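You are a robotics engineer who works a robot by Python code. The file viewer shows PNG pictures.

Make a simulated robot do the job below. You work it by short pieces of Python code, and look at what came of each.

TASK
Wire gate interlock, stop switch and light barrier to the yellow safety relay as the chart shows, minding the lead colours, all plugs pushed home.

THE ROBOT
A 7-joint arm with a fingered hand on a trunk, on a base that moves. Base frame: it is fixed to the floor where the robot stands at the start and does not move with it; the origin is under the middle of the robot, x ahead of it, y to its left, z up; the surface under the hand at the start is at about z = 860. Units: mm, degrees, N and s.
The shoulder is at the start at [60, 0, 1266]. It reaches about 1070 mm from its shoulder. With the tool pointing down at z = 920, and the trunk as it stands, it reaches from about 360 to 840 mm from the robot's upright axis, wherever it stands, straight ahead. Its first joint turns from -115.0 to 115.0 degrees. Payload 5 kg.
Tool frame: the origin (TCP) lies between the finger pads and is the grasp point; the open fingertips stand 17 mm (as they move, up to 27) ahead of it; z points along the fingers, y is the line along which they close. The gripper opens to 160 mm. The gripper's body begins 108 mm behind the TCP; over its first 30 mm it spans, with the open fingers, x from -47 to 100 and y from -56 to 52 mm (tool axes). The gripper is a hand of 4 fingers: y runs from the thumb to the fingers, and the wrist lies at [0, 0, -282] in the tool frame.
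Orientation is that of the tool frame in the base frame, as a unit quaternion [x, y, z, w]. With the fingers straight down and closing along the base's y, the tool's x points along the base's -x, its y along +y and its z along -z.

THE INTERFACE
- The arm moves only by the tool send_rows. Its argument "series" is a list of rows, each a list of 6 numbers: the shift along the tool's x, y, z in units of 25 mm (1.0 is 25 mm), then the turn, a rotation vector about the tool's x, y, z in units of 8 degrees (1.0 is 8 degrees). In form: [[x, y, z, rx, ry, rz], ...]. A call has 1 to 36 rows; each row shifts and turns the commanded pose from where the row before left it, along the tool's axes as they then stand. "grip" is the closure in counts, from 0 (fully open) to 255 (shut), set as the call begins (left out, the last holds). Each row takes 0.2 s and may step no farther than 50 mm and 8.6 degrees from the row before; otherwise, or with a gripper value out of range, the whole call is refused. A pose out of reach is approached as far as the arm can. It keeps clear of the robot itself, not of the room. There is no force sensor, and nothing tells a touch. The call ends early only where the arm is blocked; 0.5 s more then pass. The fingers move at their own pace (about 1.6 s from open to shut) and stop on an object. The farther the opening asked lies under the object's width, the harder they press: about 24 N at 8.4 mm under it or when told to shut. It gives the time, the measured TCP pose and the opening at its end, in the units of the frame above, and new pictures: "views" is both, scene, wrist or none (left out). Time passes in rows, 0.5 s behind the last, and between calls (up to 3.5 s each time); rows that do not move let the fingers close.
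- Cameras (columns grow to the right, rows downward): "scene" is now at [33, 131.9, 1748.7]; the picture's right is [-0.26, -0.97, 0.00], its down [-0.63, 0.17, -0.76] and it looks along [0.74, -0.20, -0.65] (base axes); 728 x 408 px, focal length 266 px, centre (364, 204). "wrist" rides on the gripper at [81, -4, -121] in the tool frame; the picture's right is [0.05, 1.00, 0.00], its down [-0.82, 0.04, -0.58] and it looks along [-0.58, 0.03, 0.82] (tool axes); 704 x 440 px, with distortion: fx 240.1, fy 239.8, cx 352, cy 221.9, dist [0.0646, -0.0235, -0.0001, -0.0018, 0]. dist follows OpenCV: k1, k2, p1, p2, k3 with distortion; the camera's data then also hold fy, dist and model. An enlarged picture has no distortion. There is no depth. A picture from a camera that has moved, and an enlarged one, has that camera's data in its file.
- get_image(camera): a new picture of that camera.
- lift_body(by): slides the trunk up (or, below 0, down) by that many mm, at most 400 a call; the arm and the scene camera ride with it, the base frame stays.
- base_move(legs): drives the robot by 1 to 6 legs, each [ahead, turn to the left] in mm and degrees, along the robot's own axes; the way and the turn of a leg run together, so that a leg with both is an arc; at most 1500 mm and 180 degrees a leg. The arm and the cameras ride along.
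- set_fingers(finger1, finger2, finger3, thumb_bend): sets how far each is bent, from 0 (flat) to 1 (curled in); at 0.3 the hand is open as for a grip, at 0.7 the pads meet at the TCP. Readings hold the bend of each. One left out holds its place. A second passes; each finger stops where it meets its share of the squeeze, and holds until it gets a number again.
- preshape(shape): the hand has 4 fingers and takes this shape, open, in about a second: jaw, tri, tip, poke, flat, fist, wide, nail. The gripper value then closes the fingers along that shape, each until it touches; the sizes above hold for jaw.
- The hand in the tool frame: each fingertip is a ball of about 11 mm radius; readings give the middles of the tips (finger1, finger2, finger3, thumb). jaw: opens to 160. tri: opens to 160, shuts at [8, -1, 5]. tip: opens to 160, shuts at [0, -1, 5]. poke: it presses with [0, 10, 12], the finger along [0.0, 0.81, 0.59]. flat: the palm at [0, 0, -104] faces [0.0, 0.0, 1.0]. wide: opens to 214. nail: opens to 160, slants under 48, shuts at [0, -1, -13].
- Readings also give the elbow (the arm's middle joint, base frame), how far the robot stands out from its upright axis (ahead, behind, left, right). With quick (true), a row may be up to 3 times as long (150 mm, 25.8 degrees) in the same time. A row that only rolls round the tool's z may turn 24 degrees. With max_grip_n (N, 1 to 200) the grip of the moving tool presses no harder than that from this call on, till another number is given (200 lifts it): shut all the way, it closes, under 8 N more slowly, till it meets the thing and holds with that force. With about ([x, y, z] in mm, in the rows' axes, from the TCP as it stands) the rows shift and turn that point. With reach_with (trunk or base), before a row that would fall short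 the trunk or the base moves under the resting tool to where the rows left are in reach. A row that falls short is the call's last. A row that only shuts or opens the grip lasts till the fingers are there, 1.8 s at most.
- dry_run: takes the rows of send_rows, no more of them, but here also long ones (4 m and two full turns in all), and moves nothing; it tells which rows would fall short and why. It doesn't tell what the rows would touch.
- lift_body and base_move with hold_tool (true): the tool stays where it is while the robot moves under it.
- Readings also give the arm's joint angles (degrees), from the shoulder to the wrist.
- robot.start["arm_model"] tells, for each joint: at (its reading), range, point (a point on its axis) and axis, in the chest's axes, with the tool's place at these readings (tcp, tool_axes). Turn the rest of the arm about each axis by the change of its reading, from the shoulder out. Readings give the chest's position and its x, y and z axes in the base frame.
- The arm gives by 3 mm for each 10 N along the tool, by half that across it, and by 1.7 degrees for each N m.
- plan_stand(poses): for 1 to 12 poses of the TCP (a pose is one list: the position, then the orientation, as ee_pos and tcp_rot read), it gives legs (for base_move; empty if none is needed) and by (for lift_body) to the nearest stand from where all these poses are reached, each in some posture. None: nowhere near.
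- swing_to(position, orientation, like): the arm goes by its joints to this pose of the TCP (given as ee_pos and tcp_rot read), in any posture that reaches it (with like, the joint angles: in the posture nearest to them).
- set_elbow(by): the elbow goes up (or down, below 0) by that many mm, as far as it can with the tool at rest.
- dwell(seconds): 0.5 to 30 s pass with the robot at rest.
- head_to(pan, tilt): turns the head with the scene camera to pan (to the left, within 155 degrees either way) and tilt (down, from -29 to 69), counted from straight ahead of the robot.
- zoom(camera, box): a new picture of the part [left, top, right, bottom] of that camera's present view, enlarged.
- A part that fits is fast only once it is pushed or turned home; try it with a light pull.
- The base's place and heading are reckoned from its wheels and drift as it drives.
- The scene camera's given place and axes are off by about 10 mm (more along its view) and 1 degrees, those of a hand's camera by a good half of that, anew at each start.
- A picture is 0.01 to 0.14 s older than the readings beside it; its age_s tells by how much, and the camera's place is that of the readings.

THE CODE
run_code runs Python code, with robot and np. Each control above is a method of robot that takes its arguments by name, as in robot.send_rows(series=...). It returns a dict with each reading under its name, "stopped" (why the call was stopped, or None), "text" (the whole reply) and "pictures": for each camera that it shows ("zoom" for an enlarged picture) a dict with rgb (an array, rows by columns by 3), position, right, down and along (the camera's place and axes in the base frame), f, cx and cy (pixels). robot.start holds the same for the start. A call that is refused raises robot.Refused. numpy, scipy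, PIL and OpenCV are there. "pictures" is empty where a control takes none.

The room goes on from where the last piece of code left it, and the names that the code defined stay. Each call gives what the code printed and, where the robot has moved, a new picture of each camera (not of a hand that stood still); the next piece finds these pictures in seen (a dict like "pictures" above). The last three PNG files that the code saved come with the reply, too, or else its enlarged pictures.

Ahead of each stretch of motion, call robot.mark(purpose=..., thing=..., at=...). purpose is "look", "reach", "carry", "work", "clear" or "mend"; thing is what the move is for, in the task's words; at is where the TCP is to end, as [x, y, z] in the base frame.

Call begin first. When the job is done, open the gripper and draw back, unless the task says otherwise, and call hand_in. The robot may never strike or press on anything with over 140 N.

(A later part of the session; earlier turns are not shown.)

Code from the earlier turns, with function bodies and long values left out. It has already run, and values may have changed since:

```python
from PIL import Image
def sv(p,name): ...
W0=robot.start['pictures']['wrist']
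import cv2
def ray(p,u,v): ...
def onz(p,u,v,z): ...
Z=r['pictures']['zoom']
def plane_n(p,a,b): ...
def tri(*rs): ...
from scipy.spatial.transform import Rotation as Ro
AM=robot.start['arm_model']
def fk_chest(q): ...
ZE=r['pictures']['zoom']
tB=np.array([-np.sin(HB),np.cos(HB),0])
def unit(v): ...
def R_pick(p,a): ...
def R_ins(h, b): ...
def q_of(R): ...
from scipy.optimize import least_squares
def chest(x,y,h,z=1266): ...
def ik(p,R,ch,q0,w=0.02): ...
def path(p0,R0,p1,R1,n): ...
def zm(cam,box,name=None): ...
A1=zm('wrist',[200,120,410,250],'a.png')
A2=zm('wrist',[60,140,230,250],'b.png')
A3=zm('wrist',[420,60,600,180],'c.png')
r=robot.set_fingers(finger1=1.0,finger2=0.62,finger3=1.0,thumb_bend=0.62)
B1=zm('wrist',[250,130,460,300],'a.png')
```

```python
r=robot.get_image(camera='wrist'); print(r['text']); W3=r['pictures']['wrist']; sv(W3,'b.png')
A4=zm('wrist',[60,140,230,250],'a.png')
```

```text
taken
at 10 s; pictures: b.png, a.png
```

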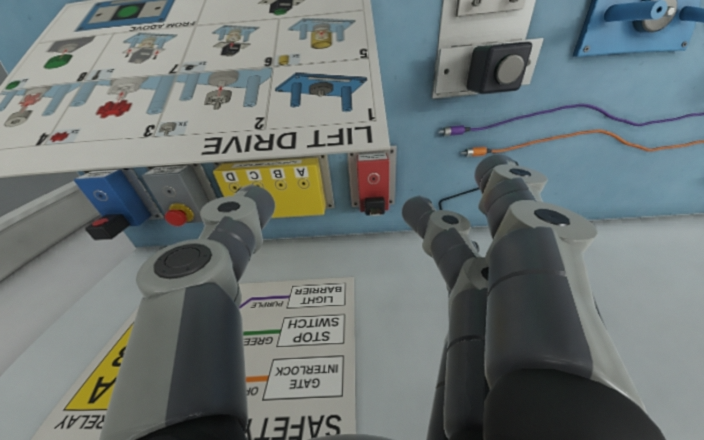

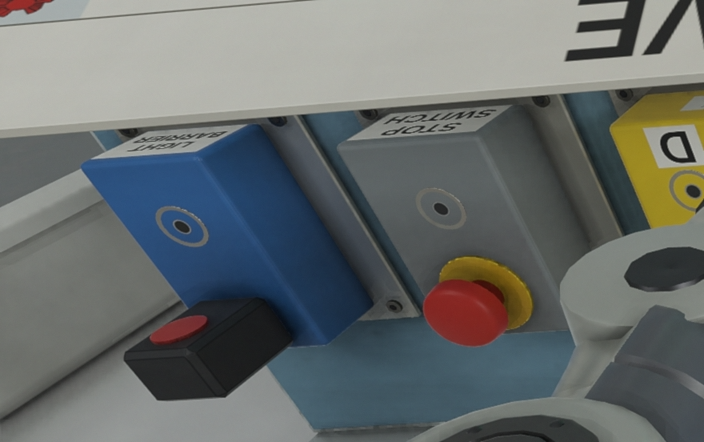

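```python
print('orange tip/collar/bodyend/relief',[onz(A3,*uv,868).round(1) for uv in [(182,340),(226,337),(273,333),(292,332)]])
print('purple',[onz(A3,*uv,868).round(1) for uv in [(100,262),(143,258),(193,254),(214,252)]])
print('motor base',onz(A3,74,138,862).round(), 'plate',[onz(A3,*uv,905).round() for uv in [(85,121),(423,95)]],'top',onz(A3,385,112,960).round())
for z in (900,910,920):
    print(z,[onz(A1,*uv,z).round() for uv in [(580,198),(342,214),(265,220),(189,225),(113,231)]],[onz(A4,*uv,z).round() for uv in [(441,209),(183,227)]])
print('card top',tri(ray(A1,636,91),ray(ZE,193,302)))
print('gate',tri(ray(A1,580,198),ray(ZE,191,351)),tri(ray(A1,580,198),ray(Z,568,299)))
class St: pass
st=St()
def upd(r):
    st.r=r;st.p=np.array(r['ee_pos']);st.R=Ro.from_quat(r['tcp_rot']).as_matrix();st.q=np.array(r['joint angles'])
upd(robot.dry_run.__self__.start if False else {'ee_pos':[791.8,-326.5,1207.8],'tcp_rot':[0.0148,1,0.0005,0],'joint angles':[6.2,8.4,10.2,110.4,-21.7,72.1,-105.3]})
st.cp=st.p.copy();st.cR=st.R.copy()
from scipy.interpolate import CubicSpline, PchipInterpolator
from scipy.spatial.transform import Slerp
def rows_from(poses,p=None,R=None):
    p=st.cp if p is None else p;R=st.cR if R is None else R
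    rows=[]
    for pp,RR in poses:
        d=R.T@(np.array(pp)-p)/25;rv=np.degrees(Ro.from_matrix(R.T@RR).as_rotvec())/8
        rows.append([float(x) for x in np.r_[d,rv]]);p=np.array(pp);R=RR
    return rows
def traj(wps,vmax=35,wmax=7.5,ease=True,nmin=1):
    # smooth path through waypoints (p,R), from the commanded pose
    W=[(st.cp,st.cR)]+[(np.array(p,float),R) for p,R in wps]
    s=[0]
    for (p0,R0),(p1,R1) in zip(W[:-1],W[1:]):
        s.append(s[-1]+max(np.linalg.norm(p1-p0)/vmax,np.degrees(Ro.from_matrix(R0.T@R1).magnitude())/wmax,1e-3))
    s=np.array(s);P=PchipInterpolator(s,np.array([w[0] for w in W]));SL=Slerp(s,Ro.from_matrix([w[1] for w in W]))
    n=max(nmin,int(np.ceil(s[-1]))+(2 if ease and s[-1]>1.5 else 0))
    while True:
        w=np.ones(n)
        if ease and n>=4: w[0]=0.5;w[-1]=0.35;w[-2]=0.75
        u=np.minimum(np.cumsum(w)/w.sum()*s[-1],s[-1])
        poses=[(P(x),SL(x).as_matrix()) for x in u]
        rw=np.array(rows_from(poses))
        if np.linalg.norm(rw[:,:3],axis=1).max()*25<49 and np.linalg.norm(rw[:,3:],axis=1).max()*8<8.5: return poses
        n+=1
def go(wps,dry=False,grip=None,views=None,extra=0,**kw):
    poses=traj(wps,**kw);rows=rows_from(poses)+[[0.]*6]*extra
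    if dry:
        print(len(rows),robot.dry_run(series=rows[:36])['text']);return poses
    for i in range(0,len(rows),36):
        a=dict(series=rows[i:i+36])
        if grip is not None and i==0: a['grip']=grip
        if views and i+36>=len(rows): a['views']=views
        r=robot.send_rows(**a);upd(r)
        if r['stopped']: print('STOPPED',r['stopped'],r['text']);break
    st.cp,st.cR=np.array(poses[-1][0]),poses[-1][1]
    print('t',r['time_s'],'pos',st.p,'err',(st.p-st.cp).round(1),'rot err',np.degrees(Ro.from_matrix(st.R@st.cR.T).as_rotvec()).round(2),'q',st.q,'\n bend',r['bend'],'tips',r['fingertips'],'w',r['gripper_width'],'elbow',r['elbow'])
    return r
```

```text
orange tip/collar/bodyend/relief [array([ 866.1, -112.9,  868. ]), array([864. , -90.5, 868. ]), array([861.4, -66.9, 868. ]), array([860.7, -57.3, 868. ])]
purple [array([ 827.8, -164.5,  868. ]), array([ 825.4, -143.7,  868. ]), array([ 823. , -119.6,  868. ]), array([ 821.8, -109.6,  868. ])]
motor base [ 774. -187.  862.] plate [array([ 761., -197.,  905.]), array([749., -60., 905.])] top [ 749. -106.  960.]
900 [array([ 907., -281.,  900.]), array([ 920., -417.,  900.]), array([ 925., -461.,  900.]), array([ 929., -506.,  900.]), array([ 934., -551.,  900.])] [array([ 945., -677.,  900.]), array([ 958., -810.,  900.])]
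910 [array([ 902., -282.,  910.]), array([ 915., -415.,  910.]), array([ 919., -458.,  910.]), array([ 924., -502.,  910.]), array([ 928., -546.,  910.])] [array([ 940., -669.,  910.]), array([ 953., -798.,  910.])]
920 [array([ 897., -283.,  920.]), array([ 910., -412.,  920.]), array([ 914., -455.,  920.]), array([ 918., -498.,  920.]), array([ 923., -540.,  920.])] [array([ 934., -661.,  920.]), array([ 947., -787.,  920.])]
card top (array([ 772.52301647, -291.66045767, 1129.63422061]), [2.2, 2.2])
gate (array([ 899.3566269 , -280.88586794,  919.31838072]), [2.4, 2.4]) (array([ 900.28569998, -281.97575073,  915.6161357 ]), [0.8, 0.8])
at 10 s; pictures: none, as the robot has not moved
```

```python
Rp=R_pick(-tB,55)
Rmid=Slerp([0,1],Ro.from_matrix([st.cR,Rp]))(0.6).as_matrix()
wps=[([845,-170,1150],Rmid),([860,-65,1000],Rp)]
poses=go(wps,dry=True)
ch=chest(270.7,-334.7,-1.8,1265.1)
q=st.q
for p,R in poses:
    q,e,pts=ik(p,R,ch,q)
print(q.round(),e,pts.round())
```

```text
17 every row is in reach
fingertips at the last pose, as now bent (base frame): [[780.0, -99.0, 1017.0], [815.0, -81.0, 991.0], [777.0, -65.0, 968.0], [919.0, -70.0, 991.0]]
[ -43.   69.    6.   58.  -84.  118. -166.] 0.0008326517509446643 [[ 331. -337. 1165.]
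 [ 331. -337. 1265.]
 [ 412. -265. 1307.]
 [ 609.  -85. 1367.]
 [ 695.    5. 1322.]
 [ 837.  165. 1162.]
 [ 842.  107. 1121.]]
at 10 s; pictures: scene, wrist
```

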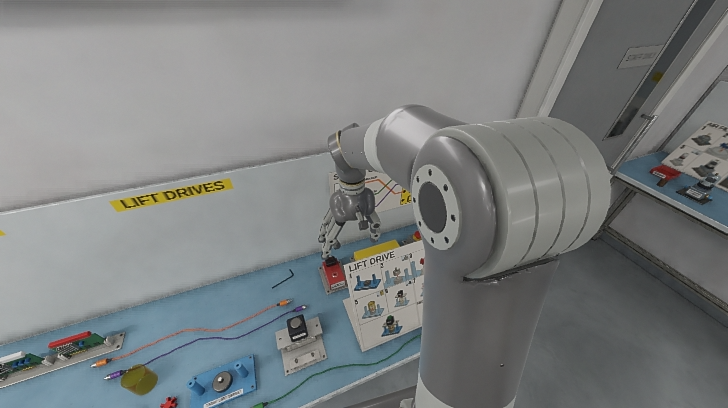

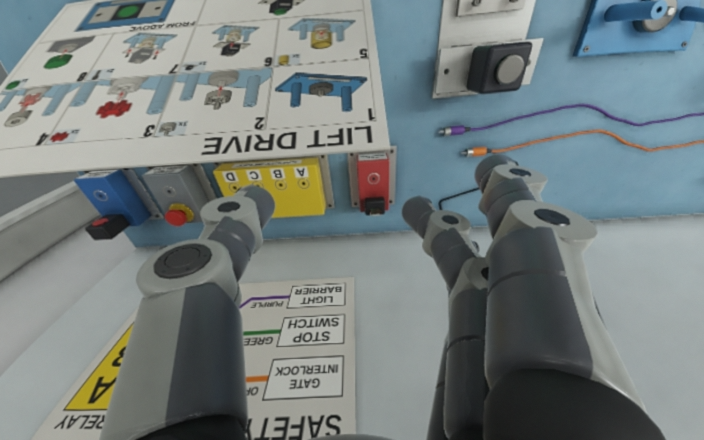

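```python
robot.mark(purpose='reach',thing='orange lead plug',at=[863,-79,872])
r=go([([845,-170,1150],Rmid),([862,-65,1005],Rp)])
```

```text
t 13.9 pos [ 861.4  -63.4 1005.1] err [-0.6  1.6  0.1] rot err [-0.06  0.13 -0.11] q [ -43.3   69.     6.6   57.8  -85.   118.5 -166.7] 
 bend [0.85, 0.62, 0.85, 0.62] tips [[30.1, -20.7, -16.3], [-0.3, 27.2, 7.5], [-29.2, -21.7, -15.8], [-0.1, -29.3, 3.3]] w 22.1 elbow [611.1, -85.4, 1367.9]
at 14 s; pictures: scene, wrist
```

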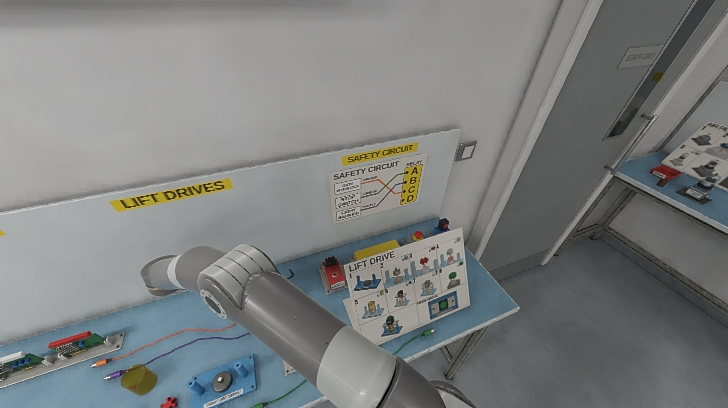

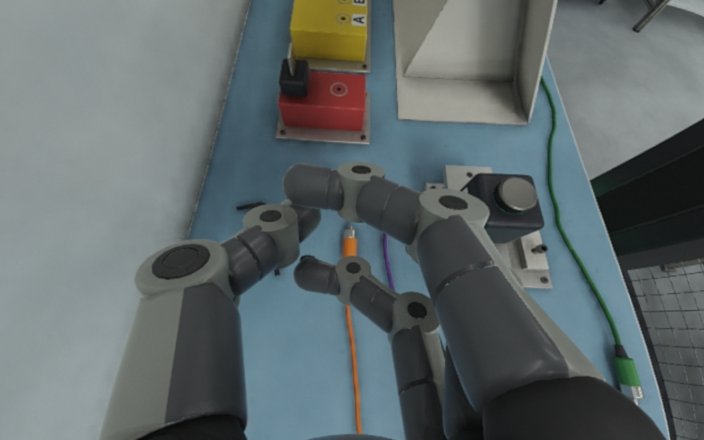

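```python
W4=seen['wrist'];S4=seen['scene'];p4=st.p.copy();R4=st.R.copy()
def camR(p): return np.c_[p['right'],p['down'],p['along']]
def orth(M):
    U,_,V=np.linalg.svd(M);return U@V
MR=orth(np.diag([-1,1,-1.]).T@camR(W0)); Mt=np.diag([-1,1,-1.])@(np.array(W0['position'])-np.array([517.4,26.1,1206.7]))
print(MR.round(4),Mt); print((st.R.T@camR(W4)).round(4),st.R.T@(W4['position']-st.p))
def tool_of(p):
    R=orth(camR(p))@MR.T;return np.array(p['position'])-R@Mt,R
def tray(p,u,v):
    o,d=ray(p,u,v);tp,R=tool_of(p);return R.T@(o-tp),R.T@d
def onx(p,u,v,x):
    o,d=tray(p,u,v);return o+d*(x-o[0])/d[0]
C1=zm('wrist',[230,150,490,330],'a.png')
C2=zm('wrist',[260,0,560,150],'b.png')
C3=zm('wrist',[300,200,417,273],'c.png')
for w in (12,13,14):
    print(w,'thumb',onx(W4,269,216,w).round(1),onx(W4,182,262,w).round(1),'f1',onx(W4,360,170,30+w).round(1),onx(W4,452,202,30+w).round(1),'f3',onx(W4,353,268,-30+w).round(1),onx(W4,417,311,-30+w).round(1))
```

```text
[[ 5.080e-02 -8.148e-01 -5.775e-01]
 [ 9.987e-01  4.170e-02  2.900e-02]
 [ 5.000e-04 -5.782e-01  8.159e-01]] [  81.3   -4.7 -119.2]
[[ 5.280e-02 -8.155e-01 -5.764e-01]
 [ 9.986e-01  4.320e-02  3.030e-02]
 [ 1.000e-04 -5.772e-01  8.166e-01]] [  79.15302846   -3.82094129 -120.6703298 ]
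12 thumb [ 12.  -42.6 -19.2] [ 12.  -65.2 -52.1] f1 [ 42.    0.5 -26.8] [ 42.   30.5 -49.9] f3 [-18.    0.9 -23.8] [-18.   31.2 -49.8]
13 thumb [ 13.  -42.  -20.6] [ 13.  -64.4 -53. ] f1 [ 43.    0.4 -29.1] [ 43.   29.6 -51.6] f3 [-17.    0.8 -24.7] [-17.   30.8 -50.5]
14 thumb [ 14.  -41.5 -22.1] [ 14.  -63.5 -54. ] f1 [ 44.    0.3 -31.5] [ 44.   28.7 -53.4] f3 [-16.    0.8 -25.7] [-16.   30.5 -51.2]
at 14 s; pictures: a.png, b.png, c.png
```

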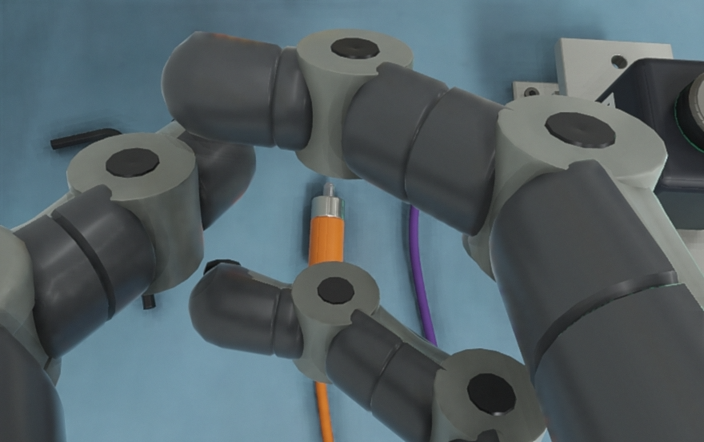

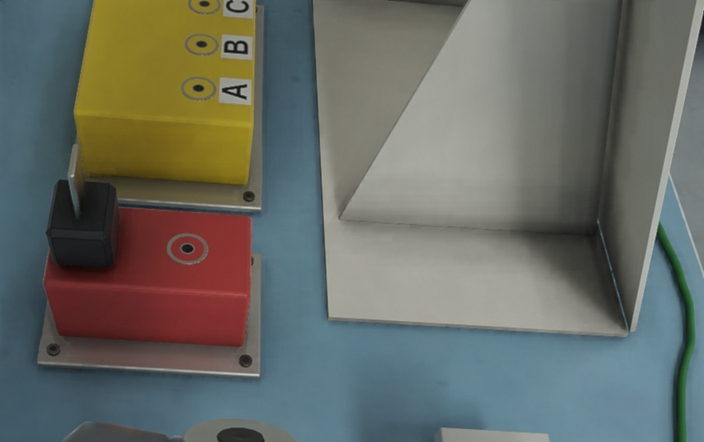

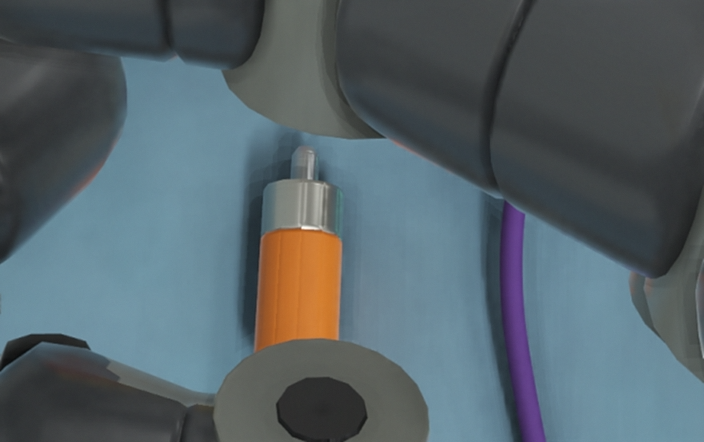

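```python
Mt=np.array([80.8,-4.1,-120.6])
D1=zm('wrist',[410,150,570,300],'a.png')
D2=zm('wrist',[265,45,382,150],'b.png')
D3=zm('wrist',[290,0,400,70],'c.png')
print('gate',tri(ray(A1,580,198),ray(C2,187,248)))
for k,a,c in [('A',(342,214),(198,88)),('B',(265,220),(201,44)),('C',(189,225),(204,3))]: print(k,tri(ray(A1,*a),ray(C2,*c)))
print('gate screws',tri(ray(A1,642,106),ray(C2,245,360)),tri(ray(A1,639,276),ray(C2,53,349)))
print('relay screw',tri(ray(A1,407,124),ray(C2,249,196)))
print('pin tip',tri(ray(A3,182,340),ray(C3,306,146)))
print('motor plate',tri(ray(A3,85,121),ray(C1,558,38)),'hole',tri(ray(A3,124,43),ray(C1,619,62)))
print('motor base',tri(ray(A3,74,138),ray(C1,514,82)))
```

```text
gate (array([ 904.58929649, -279.93099176,  897.01785142]), [3.4, 3.4])
A (array([ 918.08642851, -416.722937  ,  895.27214959]), [3.6, 3.6])
B (array([ 922.74816581, -461.8774938 ,  894.85239249]), [4.0, 4.0])
C (array([ 926.98241934, -506.79319117,  894.68502132]), [4.0, 4.0])
gate screws (array([ 864.51397604, -243.42718649,  856.63215813]), [3.5, 3.5]) (array([ 978.27802204, -232.71962596,  856.42772945]), [3.7, 3.7])
relay screw (array([ 877.95546111, -380.86179704,  855.04235705]), [4.3, 4.3])
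pin tip (array([ 864.82762131, -108.78137706,  861.56895239]), [3.6, 3.6])
motor plate (array([ 760.79525902, -190.75949565,  889.29082261]), [2.6, 2.6]) hole (array([ 731.3893468 , -180.95564839,  890.52275552]), [2.9, 2.9])
motor base (array([ 771.78678165, -183.58027963,  854.91931453]), [3.3, 3.3])
at 14 s; pictures: a.png, b.png, c.png
```

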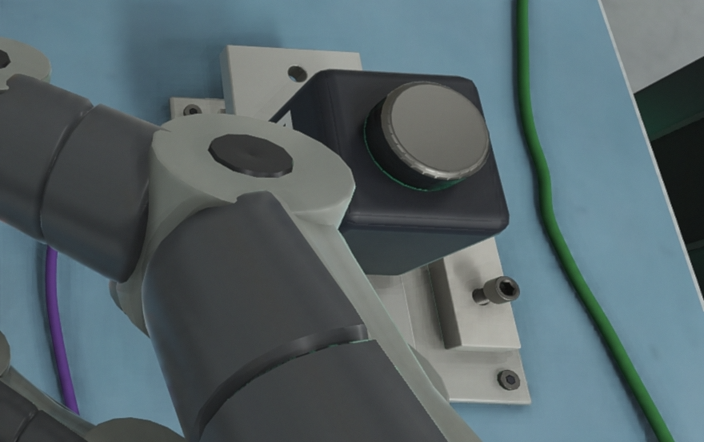

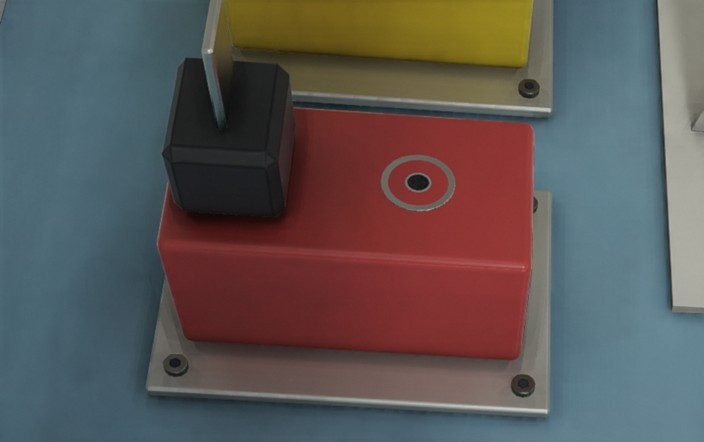

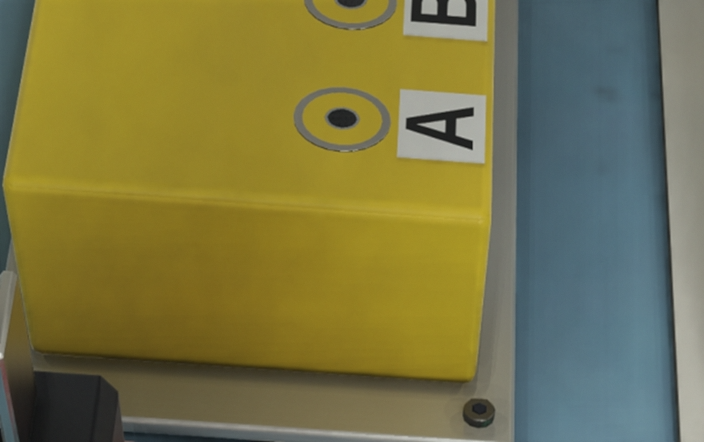

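```python
from scipy import ndimage as ndi
def proj(p,X):
    X=np.atleast_2d(X);c=(X-np.array(p['position']))@camR(p)
    if p.get('dist') is not None:
        K=np.array([[p['f'],0,p['cx']],[0,p.get('fy',p['f']),p['cy']],[0,0,1.]])
        return cv2.projectPoints(c.astype(float),np.zeros(3),np.zeros(3),K,np.array(p['dist'],float))[0][:,0]
    return np.c_[p['cx']+p['f']*c[:,0]/c[:,2],p['cy']+p['f']*c[:,1]/c[:,2]]
def sphere_outline(p,C,r):
    o=np.array(p['position']);d=C-o;L=np.linalg.norm(d);d/=L
    a=unit(np.cross(d,[0.3,0.5,0.8]));b=np.cross(d,a);th=np.linspace(0,2*np.pi,60)
    return proj(p,C-d*r*r/L+r*np.sqrt(1-r*r/L/L)*(np.outer(np.cos(th),a)+np.outer(np.sin(th),b)))
def draw(p,curves,name,col=(255,0,255)):
    im=p['rgb'].copy()
    for c in curves:
        for u,v in np.atleast_2d(c):
            if abs(u)<1e4 and abs(v)<1e4: cv2.circle(im,(int(round(u)),int(round(v))),1,col,-1)
    Image.fromarray(im).save(name)
def balls(p,tips,name):
    tp,R=tool_of(p);draw(p,[sphere_outline(p,tp+R@np.array(t),11) for t in tips],name)
balls(C1,r['fingertips'],'a.png')
balls(B1,[[30.3,81.5,11.2],[0.2,45.8,13.9],[0.4,-59.1,13.2]],'b.png')
def blob(p,u,v,rad=10):
    g=p['rgb'].astype(float).max(2);u0,v0=int(u),int(v)
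    ys,xs=np.mgrid[max(v0-rad,0):v0+rad+1,max(u0-rad,0):u0+rad+1];w=g[ys,xs]
    lo=np.percentile(w,4);hi=np.percentile(w,75);m=w<(lo+hi)/2
    lab,n=ndi.label(m);k=lab[v0-ys[0,0],u0-xs[0,0]]
    if k==0: k=1+np.argmax([ (lab==i+1).sum() for i in range(n)])
    m=lab==k;return float(xs[m].mean()),float(ys[m].mean()),int(m.sum())
print(blob(A1,580,198),blob(D2,418,182,20),blob(A1,342,214),blob(D3,341,118,25))
```

```text
(580.0752688172043, 197.96774193548387, 93) (417.65555555555557, 181.9962962962963, 270) (342.1443298969072, 214.3298969072165, 97) (341.6442953020134, 117.90380313199105, 447)
at 14 s; pictures: a.png, b.png
```

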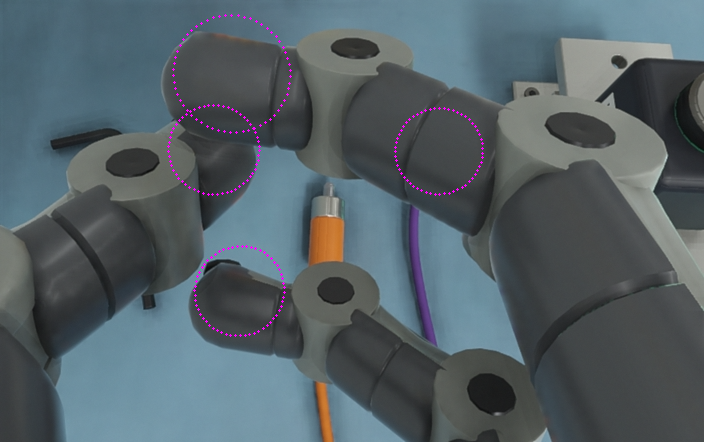

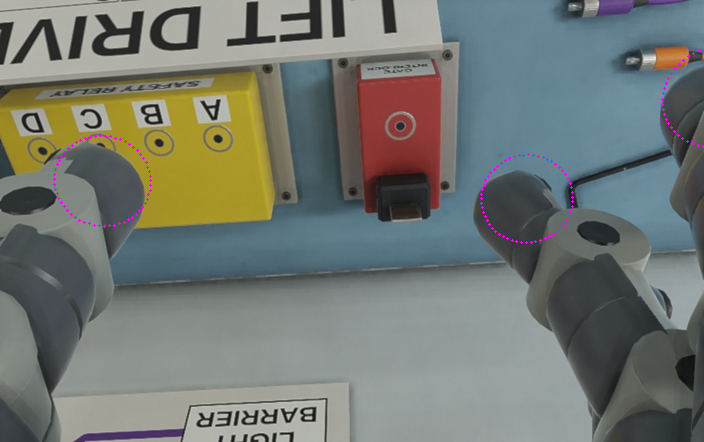

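```python
OBS=[]  # (view id, picture, point name, u, v, sigma px)
TOBS=[] # (picture, tool-frame point, u, v, sigma mm)
def ob(vid,p,name,u,v,s=1.0,rad=0):
    if rad: u,v,_=blob(p,u,v,rad)
    OBS.append((vid,{k:p[k] for k in p if k!='rgb'},name,u,v,s))
ob(2,A1,'G',580,198,.5,10);ob(2,A1,'A',342,214,.5,10);ob(2,A1,'B',265,220,.5,10);ob(2,A1,'C',189,225,.5,10);ob(2,A1,'D',113,231,.5,10)
ob(2,A4,'S',441,209,.5,14);ob(2,A4,'L',183,227,.5,14)
ob(4,D2,'G',418,182,.7,20);ob(4,D3,'A',341,118,.7,25);ob(4,C2,'B',201,44,.5,8);ob(4,C2,'C',204,3.5,1)
ob(2,A1,'g1',642,106);ob(4,D2,'g1',523,383,1.5);ob(2,A1,'g2',639,276);ob(4,D2,'g2',175,363,1.5);ob(2,A1,'r1',407,124);ob(4,D3,'r1',479,409,1.5)
ob(2,A3,'mp',85,121,1.5);ob(4,D1,'mp',226,45,1.5);ob(2,A3,'mh',124,43);ob(4,D1,'mh',297,73);ob(2,A3,'mb',74,138,2);ob(4,D1,'mb',170,97,2)
ob(2,A3,'opin',185,340,2);ob(4,C3,'opin',306,156,3)
for p,t,u,v in [(C1,[30.1,-20.7,-16.3],219,87),(C1,[-29.8,-21.4,-15.8],232,305),(C1,[-0.1,-29.3,3.3],212,161),(B1,[0.2,45.8,13.9],518,214),(B1,[0.4,-59.1,13.2],98,189)]:
    TOBS.append(({k:p[k] for k in p if k!='rgb'},np.array(t),u,v,1.2))
CAL=dict(d=np.zeros(6));PT={}
def fix(p,d=None,e=None):
    # corrected camera: d = mount error (camera axes), e = reading error of this view (base axes)
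    d=CAL['d'] if d is None else d
    Rc=orth(camR(p));pos=np.array(p['position'])+Rc@d[:3];Rc=Rc@Ro.from_rotvec(np.radians(d[3:])).as_matrix()
    if e is not None: pos=pos+e[:3];Rc=Ro.from_rotvec(np.radians(e[3:])).as_matrix()@Rc
    q=dict(p);q.update(position=pos,right=Rc[:,0],down=Rc[:,1],along=Rc[:,2]);return q
EQZ=[('A','B',.1),('B','C',.1),('C','D',.1),('g1','g2',.5),('g1','r1',.5)]
def BA(verbose=True):
    names=sorted({o[2] for o in OBS});vids=sorted({o[0] for o in OBS})
    X0=[]
    for n in names:
        if n in PT: X0.append(PT[n]);continue
        os_=[o for o in OBS if o[2]==n]
        X0.append(tri(*[ray(fix(o[1]),o[3],o[4]) for o in os_])[0] if len({o[0] for o in os_})>1 else onz(fix(os_[0][1]),os_[0][3],os_[0][4],897))
    X0=np.array(X0);nv=len(vids)
    Rc=np.array([orth(camR(o[1])) for o in OBS]);Pc=np.array([o[1]['position'] for o in OBS]);vi=np.array([vids.index(o[0]) for o in OBS]);pi=np.array([names.index(o[2]) for o in OBS])
    xy=np.array([[(o[3]-o[1]['cx'])/o[1]['f'],(o[4]-o[1]['cy'])/o[1]['f']] for o in OBS]);wt=np.array([o[1]['f']/o[5] for o in OBS])
    def f(x):
        d=x[:6];E=x[6:6+6*nv].reshape(-1,6);X=x[6+6*nv:].reshape(-1,3)
        dR=Ro.from_rotvec(np.radians(d[3:])).as_matrix();ER=Ro.from_rotvec(np.radians(E[:,3:])).as_matrix()
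        pos=Pc+Rc@d[:3]+E[vi,:3];R=ER[vi]@Rc@dR
        c=np.einsum('nij,ni->nj',R,X[pi]-pos)
        res=[((c[:,:2]/c[:,2:]-xy)*wt[:,None]).ravel(),d[:3]/5,d[3:]/0.5,(E[:,:3]/0.4).ravel(),(E[:,3:]/0.07).ravel(),((X-X0)/60).ravel()]
        for p,t,u,v,s in TOBS:
            c=(MR@dR).T@(t-Mt-MR@d[:3]);res.append((c[:2]-c[2]*np.array([(u-p['cx'])/p['f'],(v-p['cy'])/p['f']]))/s)
        res.append([(X[names.index(a),2]-X[names.index(b),2])/s for a,b,s in EQZ if a in names and b in names])
        return np.concatenate(res)
    s=least_squares(f,np.r_[CAL['d'],np.zeros(6*nv),X0.ravel()],loss='soft_l1',f_scale=2)
    cov=np.linalg.inv(s.jac.T@s.jac);sd=np.sqrt(np.diag(cov))
    CAL['d']=s.x[:6];CAL['E']={v:s.x[6+6*i:12+6*i] for i,v in enumerate(vids)}
    for i,n in enumerate(names): PT[n]=s.x[6+6*nv+3*i:][:3]
    if verbose:
        print('mount',s.x[:6].round(2),'+-',sd[:6].round(2),'cost',round(s.cost,1),'n',len(OBS))
        for i,n in enumerate(names): print(' ',n,PT[n].round(1),sd[6+6*nv+3*i:][:3].round(1),np.abs(s.fun[:2*len(OBS)].reshape(-1,2)[pi==i]).max().round(1))
        print({v:e.round(2).tolist() for v,e in CAL['E'].items()})
BA()
```

```text
mount [ 1.76 -1.58  0.03  0.49 -0.02 -0.09] +- [0.84 0.72 1.89 0.14 0.2  0.3 ] cost 3.5 n 25
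  A [ 913.4 -414.6  900.8] [2.1 1.8 2.4] 0.1
  B [ 917.9 -459.   900.8] [2.3 2.  2.4] 0.2
  C [ 922.2 -503.4  900.8] [2.5 2.3 2.4] 0.5
  D [ 926.6 -547.7  900.8] [2.8 2.7 2.4] 0.0
  G [ 900.1 -280.   901.2] [1.4 1.2 2.1] 0.3
  L [ 955.8 -812.8  894. ] [21.6 42.  37.2] 0.0
  S [ 942.6 -678.8  894. ] [23.4 35.1 42.8] 0.0
  g1 [ 860.2 -244.5  861.3] [1.3 1.3 2.5] 0.2
  g2 [ 972.6 -233.3  861.3] [1.8 1.2 2.5] 0.3
  mb [ 768.8 -185.7  858.5] [1.1 1.5 2.7] 0.2
  mh [ 728.5 -183.1  894. ] [0.9 1.5 2.1] 0.2
  mp [ 757.3 -192.6  893.1] [1.  1.4 2.2] 0.0
  opin [ 860.4 -109.2  863.4] [1.1 1.2 3.1] 0.8
  r1 [ 873.6 -379.7  861.2] [1.8 1.7 2.5] 0.7
{2: [0.03, -0.03, -0.03, -0.0, -0.0, -0.0], 4: [-0.03, 0.03, 0.02, -0.01, 0.0, -0.0]}
at 14 s; pictures: none, as the robot has not moved
```

```python
ZP=863.5
def on(p,u,v,z): return onz(fix(p),u,v,z)
tip=on(A3,181,340,ZP);rel=on(A3,292,332,ZP);print(tip,rel,np.linalg.norm(tip-rel))
print(on(C3,306,146,ZP),on(C3,298,345,ZP),on(C1,322,385,859),on(C1,330,177,ZP))
print('plate left corner',on(A3,423,95,893.5),'body',tri(ray(fix(A3),385,112),ray(fix(D1),343,222)),tri(ray(fix(A3),250,122),ray(fix(D1),322,70)),'knob',tri(ray(fix(A3),355,43),ray(fix(D1),436,130)))
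def Rx(a): return Ro.from_euler('x',a,degrees=True).as_matrix()
def Rz(a): return Ro.from_euler('z',a,degrees=True).as_matrix()
PHI=14;CT=np.array([0,5,1.3]);AA=52
def pick_pose(pc,p,a=AA):
    R=R_pick(p,a)@Rx(-PHI);return np.array(pc)-R@CT,R
pdir=unit(np.r_[(tip-rel)[:2],0]);pc=tip-33*pdir;pc[2]=866.8
pg,Rg=pick_pose(pc,pdir);print(pdir,pc,pg)
HP=dict(f1=[30,125,-14],f3=[-30,125,-14],f2=[0,31,9],th=[0,-14,-3.5],body=[-47,-56,-108],wrist=[0,0,-282],cam=[100,-4,-108])
print({k:(pg+Rg@np.array(v)).round().tolist() for k,v in HP.items()})
for dz in (0,-100,-150):
    for up in (138,0):
        q,e,pts=ik(pg+[0,0,up],Rg,chest(270.7,-334.7,-1.8,1265.1+dz),st.q);print(dz,up,q.round(),round(e,1),pts[3].round())
E1=zm('scene',[120,220,300,340],'a.png')
```

```text
[ 861.24835364 -111.31319536  863.5       ] [855.71246213 -54.92499684 863.5       ] 56.659288968570756
[ 860.4372801  -111.10875356  863.5       ] [856.56519246 -70.49868359 863.5       ] [850.97290679 -16.97774345 859.        ] [ 860.48294208 -113.92872219  863.5       ]
plate left corner [744.26853851 -52.37161255 893.5       ] body (array([745.09619594, -97.21717253, 946.63756331]), [0.4, 0.4]) (array([ 749.5391891 , -147.54990976,  948.46596436]), [0.2, 0.2]) knob (array([ 723.16639374, -124.33973742,  959.79021155]), [0.1, 0.1])
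[ 0.09770492 -0.99521543  0.        ] [858.02409116 -78.47108624 866.8       ] [863.16136498 -77.92574082 866.83187585]
{'f1': [744.0, -73.0, 917.0], 'f3': [741.0, -37.0, 870.0], 'f2': [831.0, -82.0, 866.0], 'th': [878.0, -77.0, 867.0], 'body': [933.0, 30.0, 886.0], 'wrist': [910.0, 143.0, 1035.0], 'cam': [891.0, -55.0, 1010.0]}
0 138 [ -34.   70.   18.   56.  -90.  127. -169.] 27.7 [ 644. -128. 1362.]
0 0 [ -36.   88.   17.   39.  -90.  124. -169.] 19.8 [ 645. -110. 1240.]
-100 138 [ -32.   58.   19.   64.  -90.  129. -169.] 48.4 [ 624. -149. 1339.]
-100 0 [ -34.   75.   17.   51.  -90.  127. -169.] 22.9 [ 648. -121. 1230.]
-150 138 [ -32.   52.   20.   68.  -90.  129. -169.] 62.8 [ 609. -161. 1322.]
-150 0 [ -33.   68.   18.   57.  -90.  127. -169.] 29.5 [ 642. -130. 1222.]
at 14 s; pictures: a.png
```

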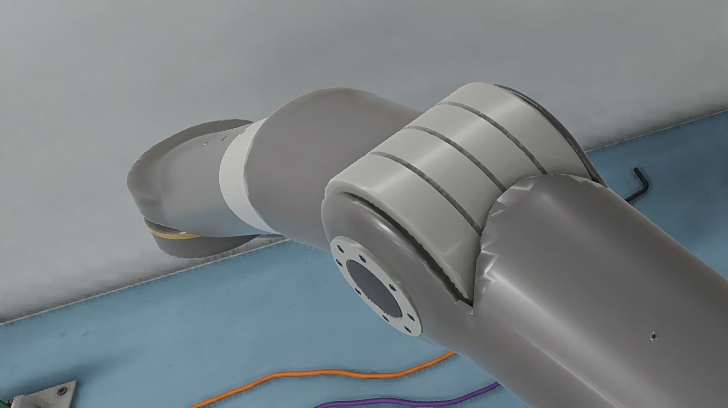

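```python
def ik_free(p,R,ch,q0,q3):
    c,Rc=ch;pl=Rc.T@(np.array(p)-c);Rl=Rc.T@R
    def f(x):
        q=np.r_[x[:2],q3,x[2:]];t,Rt,pts=fk_chest(q)
        return np.r_[t-pl,300*Ro.from_matrix(Rl.T@Rt).as_rotvec()]
    s=least_squares(f,np.r_[q0[:2],q0[3:]],max_nfev=80);q=np.r_[s.x[:2],q3,s.x[2:]]
    return q,np.linalg.norm(s.fun),(Rc@fk_chest(q)[2].T).T+c
for name,ch in [('now',chest(270.7,-334.7,-1.8,1265.1)),('up',chest(270.7,-334.7,-1.8,1365.1)),('down',chest(270.7,-334.7,-1.8,1165.1)),('fwd80',chest(350.7,-337,-1.8,1265.1))]:
    for q3 in (-60,-30,0,30,60):
        q,e,pts=ik_free(pg,Rg,ch,st.q,q3)
        q2,e2,pts=ik_free(pg,Rg,ch,np.r_[q[:4],q[4]+100,-q[5],q[6]+100],q3)
        print(name,q.round(),round(e,1),q2[4:].round(),round(e2,1),pts[3].round())
```

```text
now [ -47.  104.  -60.   12.  -29.  142. -200.] 1.9 [ -29. -218. -200.] 1.9 [ 617.  -99. 1152.]
now [ -44.  102.  -30.   12.  -57.  141. -196.] 1.9 [-128. -141. -267.] 1.9 [ 617.  -99. 1152.]
now [ -41.  101.    0.   12.  -88.  143. -194.] 1.9 [ 204. -143.   97.] 1.9 [ 617.  -99. 1152.]
now [ -38.  102.   30.   12. -122.  147. -196.] 1.9 [ 178. -507.  103.] 1.9 [ 617.  -99. 1152.]
now [ -36.  104.   60.   12. -158.  155. -201.] 1.9 [-158. -205. -201.] 1.9 [ 617.  -99. 1152.]
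up [ -47.  111.  -60.   12.  -15.  127. -186.] 27.9 [ 254. -127.   84.] 27.8 [ 605. -108. 1211.]
up [ -45.  108.  -30.   12.  -45.  126. -182.] 27.9 [ 223. -125.   86.] 27.8 [ 605. -108. 1211.]
up [ -42.  108.    0.   12.  -76.  127. -180.] 27.9 [ 194. -127.   90.] 27.8 [ 605. -108. 1211.]
up [ -38.  108.   30.   12. -109.  131. -180.] 27.8 [ 166. -491.   95.] 27.8 [ 605. -108. 1211.]
up [ -36.  111.   60.   12. -143.  136. -183.] 27.8 [-143. -224. -183.] 27.8 [ 605. -108. 1211.]
down [ -58.   90.  -60.   38.  -25.  131. -202.] 0.0 [ -66. -180. -238.] 15.4 [ 636. -109. 1087.]
down [ -51.   83.  -30.   38.  -51.  128. -191.] 0.0 [ 265. -180.  124.] 15.2 [ 631. -105. 1078.]
down [ -41.   81.    0.   38.  -80.  133. -184.] 0.0 [ 235. -180.  126.] 15.6 [ 624.  -96. 1078.]
down [ -32.   83.   30.   38. -117.  147. -187.] 0.0 [-178. -147. -249.] 0.0 [ 657. -125. 1177.]
down [ -23.   89.   60.   42. -174.  180. -212.] 8.4 [-174. -180. -212.] 8.4 [ 680. -166. 1151.]
fwd80 [ -70.   96.  -60.   54.   -7.  115. -190.] 0.0 [ 300. -180. -226.] 36.7 [ 699. -126. 1114.]
fwd80 [ -60.   85.  -30.   54.  -34.  109. -173.] 0.0 [ 270. -180.  133.] 37.1 [ 682. -114. 1100.]
fwd80 [ -46.   81.    0.   54.  -64.  113. -161.] 0.0 [ 239. -180.  132.] 36.7 [ 662. -100. 1089.]
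fwd80 [ -32.   85.   30.   54.  -99.  127. -158.] 0.0 [-154. -180.  120.] 25.8 [ 593.  -83. 1037.]
fwd80 [ -21.   96.   60.   54. -149.  156. -174.] 0.0 [-149. -204. -174.] 0.0 [ 761. -180. 1208.]
at 14 s; pictures: none, as the robot has not moved
```

```python
robot.mark(purpose='reach',thing='orange lead plug',at=[863,-78,867])
r=robot.set_fingers(finger1=0.0,finger2=0.60,finger3=0.0,thumb_bend=0.665);print(r['bend'],r['fingertips'])
r=robot.base_move(legs=[[70,0]],hold_tool=True);print(r['text']);upd(r)
```

```text
[0.67, 0.6, 0.67, 0.66] [[29.8, 17.0, 6.2], [-0.6, 31.8, 6.8], [-29.9, 17.1, 5.5], [-0.3, -20.7, 4.1]]
time_s: 17.9
ee_pos: [857.9, -62.3, 1003.6]
tcp_rot: [0.659, -0.594, 0.343, 0.31]
gripper_width: 128.2
shape: fingers
bend: [0.08, 0.6, 0.09, 0.66]
fingertips: [[30.3, 118.3, -10.3], [-0.6, 31.8, 6.8], [-29.9, 117.3, -10.1], [-0.3, -20.7, 4.1]]
joint angles: [-43.9, 62.2, 11.7, 72.7, -83.1, 115.3, -155.0]
elbow: [658.6, -92.6, 1412.1]
trunk travel left (down, up): [-873.0, 117.0]
robot x, y, heading: [339.5, -338.4, -1.7]
stands out: [584.0, 302.0, 579.0, 345.0]
chest position: [338.4, -336.8, 1264.4]
chest axes: [[0.9996, -0.0289, -0.0001], [0.0289, 0.9996, -0.0002], [0.0001, 0.0002, 1.0]]
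head pan, tilt: [-14.9, 40.4]
at 18 s; pictures: scene, wrist
```

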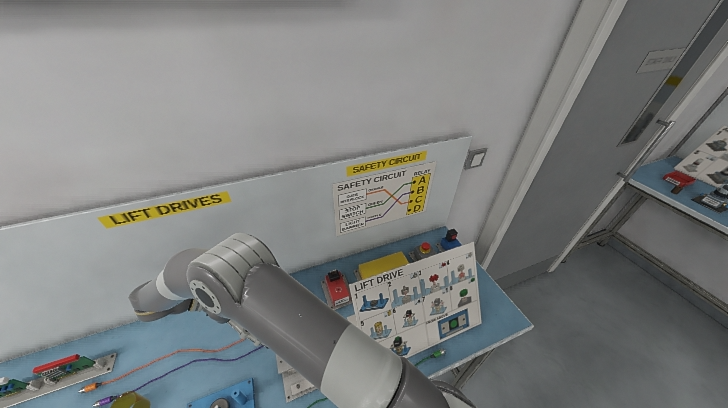

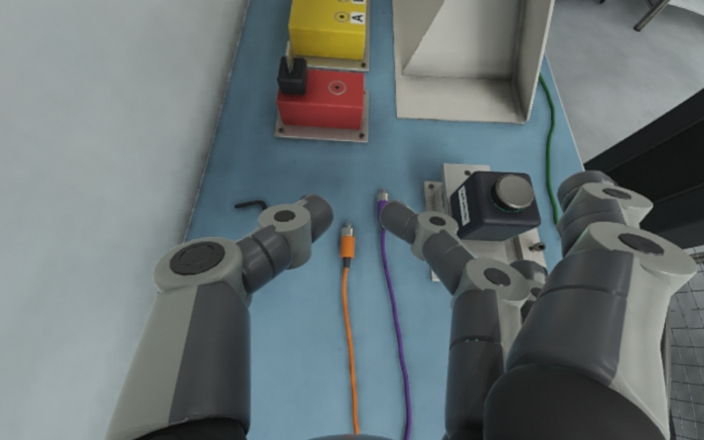

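```python
r=robot.set_fingers(finger2=0.545,thumb_bend=0.77);upd(r);print(r['bend'],r['fingertips'],r['ee_pos'],r['tcp_rot'])
F1=zm('wrist',[290,190,407,263],'a.png')
F2=zm('wrist',[265,45,382,150],'b.png')
F3=zm('wrist',[260,0,560,150],'c.png')
print(tool_of(F1)[0])
```

```text
[0.0, 0.54, 0.01, 0.77] [[30.5, 127.1, -16.2], [0.4, 41.7, 7.2], [-29.9, 125.9, -16.3], [0.8, 0.9, -4.0]] [857.8, -62.2, 1003.7] [0.659, -0.594, 0.343, 0.31]
[ 857.48327118  -60.95890458 1004.3631255 ]
at 19 s; pictures: scene, wrist, a.png, b.png, c.png
```

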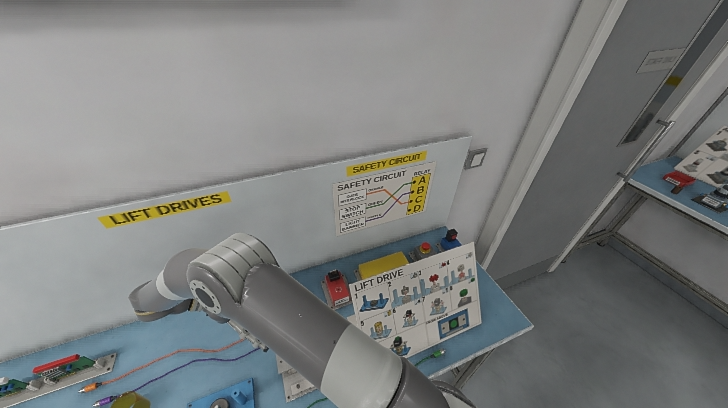

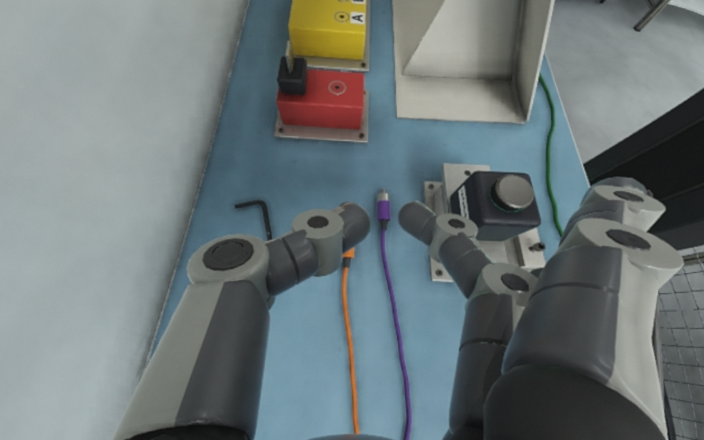

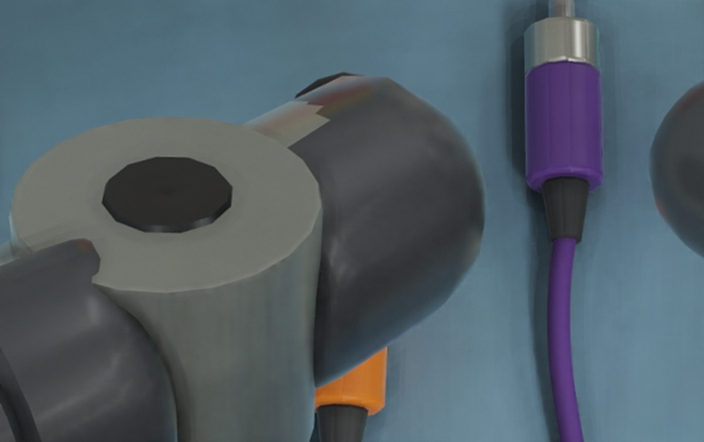

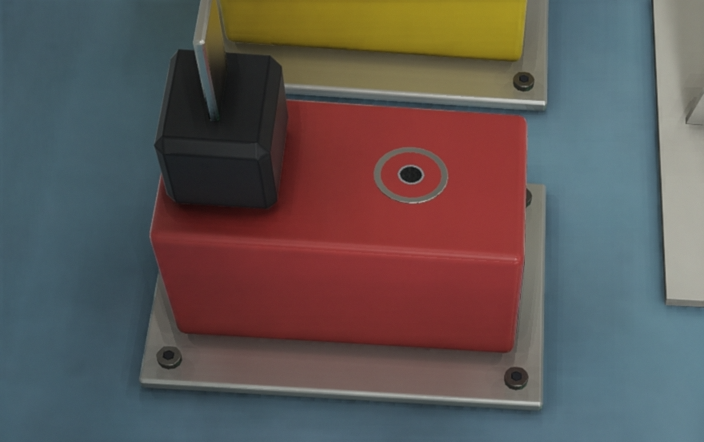

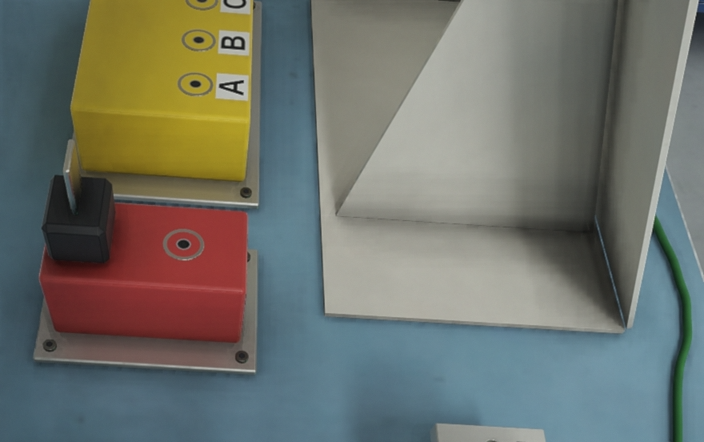

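```python
g=on(F2,*blob(F2,410,174,20)[:2],PT['G'][2]);a_=on(F3,*blob(F3,195,84,8)[:2],PT['A'][2]);print(g-PT['G'],a_-PT['A'],on(F2,516,376,PT['g1'][2])-PT['g1'])
print('relief start',on(F1,342,406,ZP+4))
sh=g-PT['G']
PHI=16;CT=np.array([0.3,21.3,1.6])
pg,Rg=pick_pose(pc+sh,pdir)
HP=dict(f1=[30,127,-16],f3=[-30,127,-16],f2=[0,41.7,7.2],th=[0,0.9,-4],thDIP=[0,-19,-20],body=[-47,-56,-108],wrist=[0,0,-282],cam=[100,-4,-108])
print({k:(pg+Rg@np.array(v)).round().tolist() for k,v in HP.items()})
st.cp=np.array([857.7,-61.6,1004.]);st.cR=tool_of(F1)[1]
wps=[(pg+[0,0,45]-8*pdir,Rg)]
poses=go(wps,dry=True,vmax=30)
ch=chest(338.4,-336.8,-1.66,1264.4)
print(ik(pg,Rg,ch,st.q)[:2])
```

```text
[ 0.13463051 -0.76568878  0.        ] [ 0.67374274 -1.42139336  0.        ] [-0.07585944 -0.57728422  0.        ]
relief start [856.27750285 -67.27065289 867.5       ]
{'f1': [760.0, -71.0, 919.0], 'f3': [756.0, -34.0, 871.0], 'f2': [837.0, -81.0, 867.0], 'th': [879.0, -77.0, 866.0], 'thDIP': [902.0, -67.0, 873.0], 'body': [953.0, 26.0, 881.0], 'wrist': [936.0, 140.0, 1031.0], 'cam': [911.0, -58.0, 1006.0]}
6 every row is in reach
fingertips at the last pose, as now bent (base frame): [[760.0, -63.0, 964.0], [837.0, -73.0, 913.0], [758.0, -26.0, 917.0], [879.0, -70.0, 912.0]]
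(array([ -39.5220442 ,   87.11762183,   10.03469604,   42.11186978,
        -80.41771956,  125.26261785, -169.        ]), 0.02037093448245416)
at 19 s; pictures: scene, wrist
```

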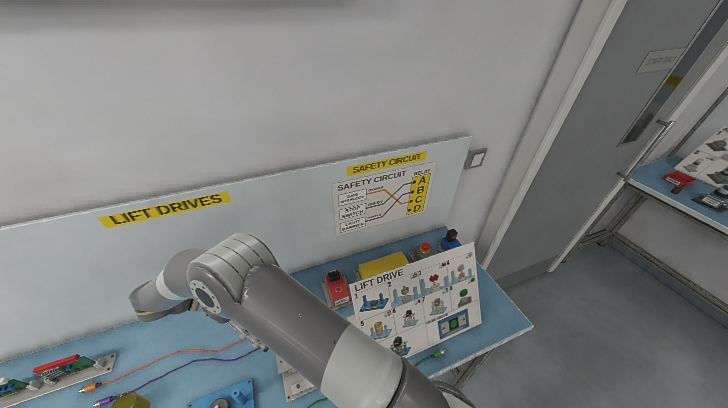

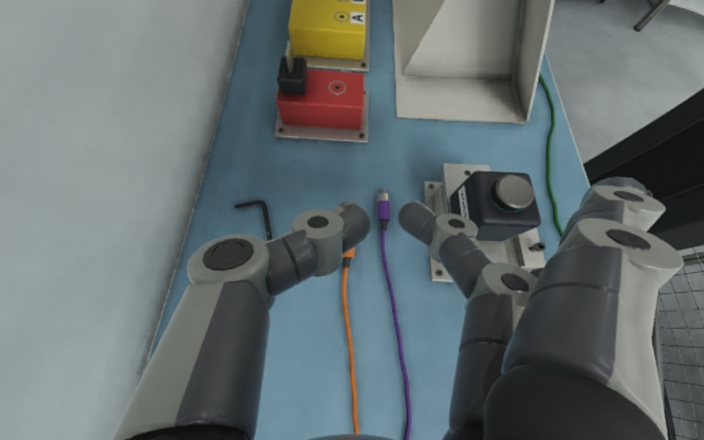

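```python
def axes_of(q,ch):
    R=np.eye(3);out=[]
    for i in range(7):
        a=unit(AM['axis'][i]);out.append(ch[1]@R@a);R=R@Ro.from_rotvec(a*np.radians(q[i]-AM['at'][i])).as_matrix()
    return np.array(out)
E2=zm('scene',[110,240,290,350])
t,Rt,pts=fk_chest(st.q);pts=(ch[1]@pts.T).T+ch[0];ax=axes_of(st.q,ch)
print(pts[5],ax[4:].round(2))
s=np.linspace(0,100,11)[:,None]
draw(E2,[proj(E2,pts[5]+s*ax[5]),proj(E2,pts[5]+s*ax[6]),sphere_outline(E2,pts[5],60)],'a.png')
qg=ik(pg,Rg,ch,st.q)[0];print(axes_of(qg,ch)[4:].round(2))
print('panel',on(F3,0,200,856), on(seen['wrist'],189,238,856),on(seen['wrist'],146,370,856),on(seen['wrist'],247,10,856))
```

```text
[ 834.35506293  167.57770579 1167.90789631] [[ 0.39  0.61 -0.69]
 [-0.37  0.   -0.93]
 [ 0.08 -0.81 -0.58]]
[[ 0.54  0.57 -0.62]
 [-0.31  0.15 -0.94]
 [-0.2  -0.78 -0.59]]
panel [1034.40364597 -347.71266154  856.        ] [1041.46300816  -66.64491077  856.        ] [1031.73938792   65.36611512  856.        ] [1085.58765793 -471.24418838  856.        ]
at 19 s; pictures: a.png
```

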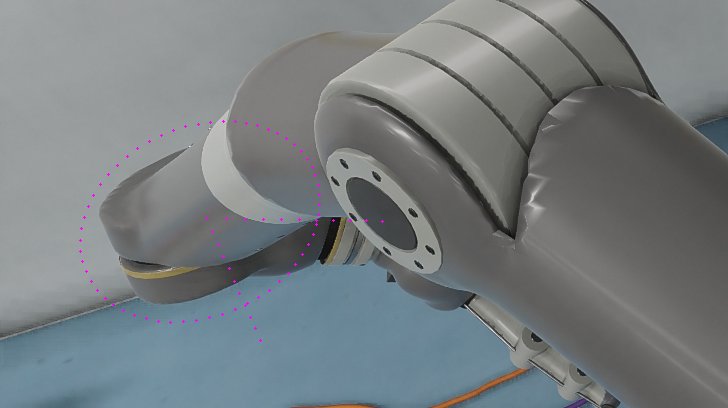

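```python
r=go(wps,vmax=30)
G1=zm('wrist',[325,200,442,273],'a.png')
G2=zm('wrist',[250,0,450,125],'b.png')
```

```text
t 20.5 pos [879.  -71.8 909.6] err [0.5 0.6 0.7] rot err [-0.08 -0.32  0.04] q [ -40.8   81.2    7.6   46.8  -78.2  126.3 -170. ] 
 bend [0.0, 0.54, 0.01, 0.77] tips [[29.5, 127.3, -16.2], [0.4, 41.7, 7.2], [-30.8, 126.3, -17.2], [0.8, 0.9, -4.0]] w 114.6 elbow [697.9, -91.9, 1284.6]
at 21 s; pictures: scene, wrist, a.png, b.png
```

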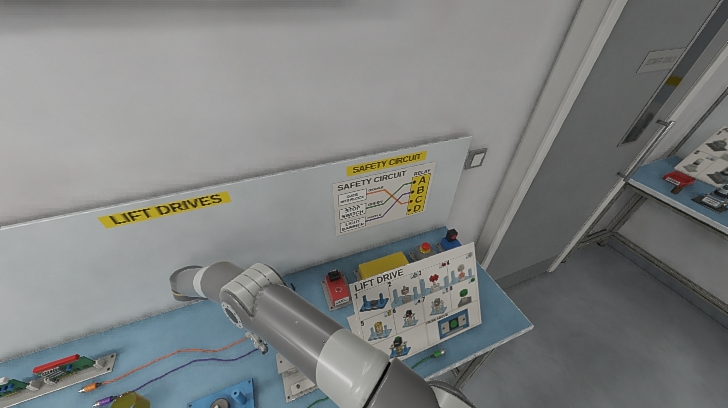

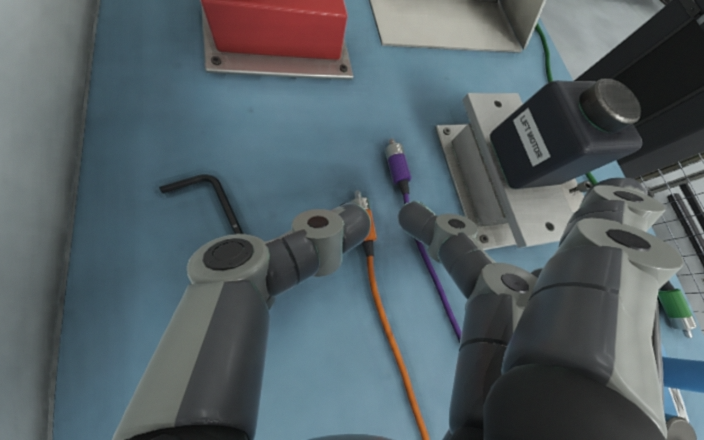

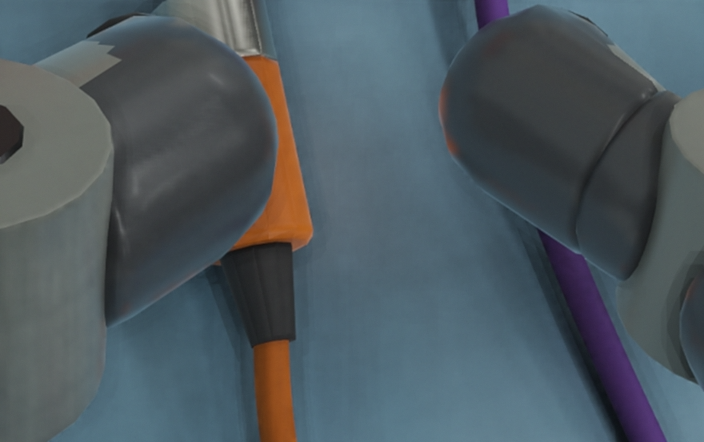

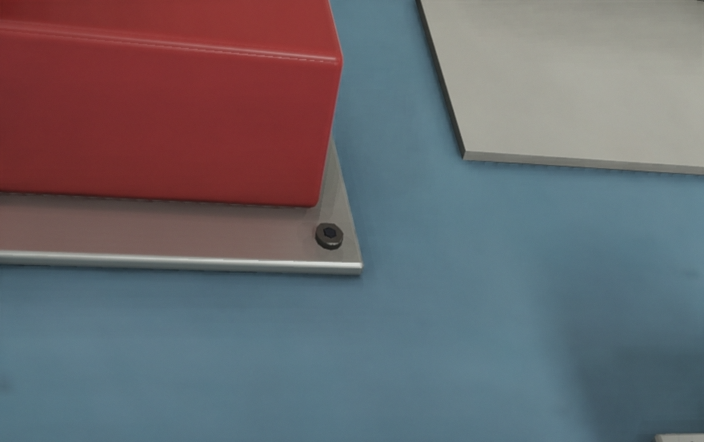

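```python
G3=zm('wrist',[340,125,457,215],'a.png')
G4=zm('wrist',[425,80,585,260],'b.png')
G5=zm('wrist',[150,40,290,200],'c.png')
```

```text
at 21 s; pictures: a.png, b.png, c.png
```

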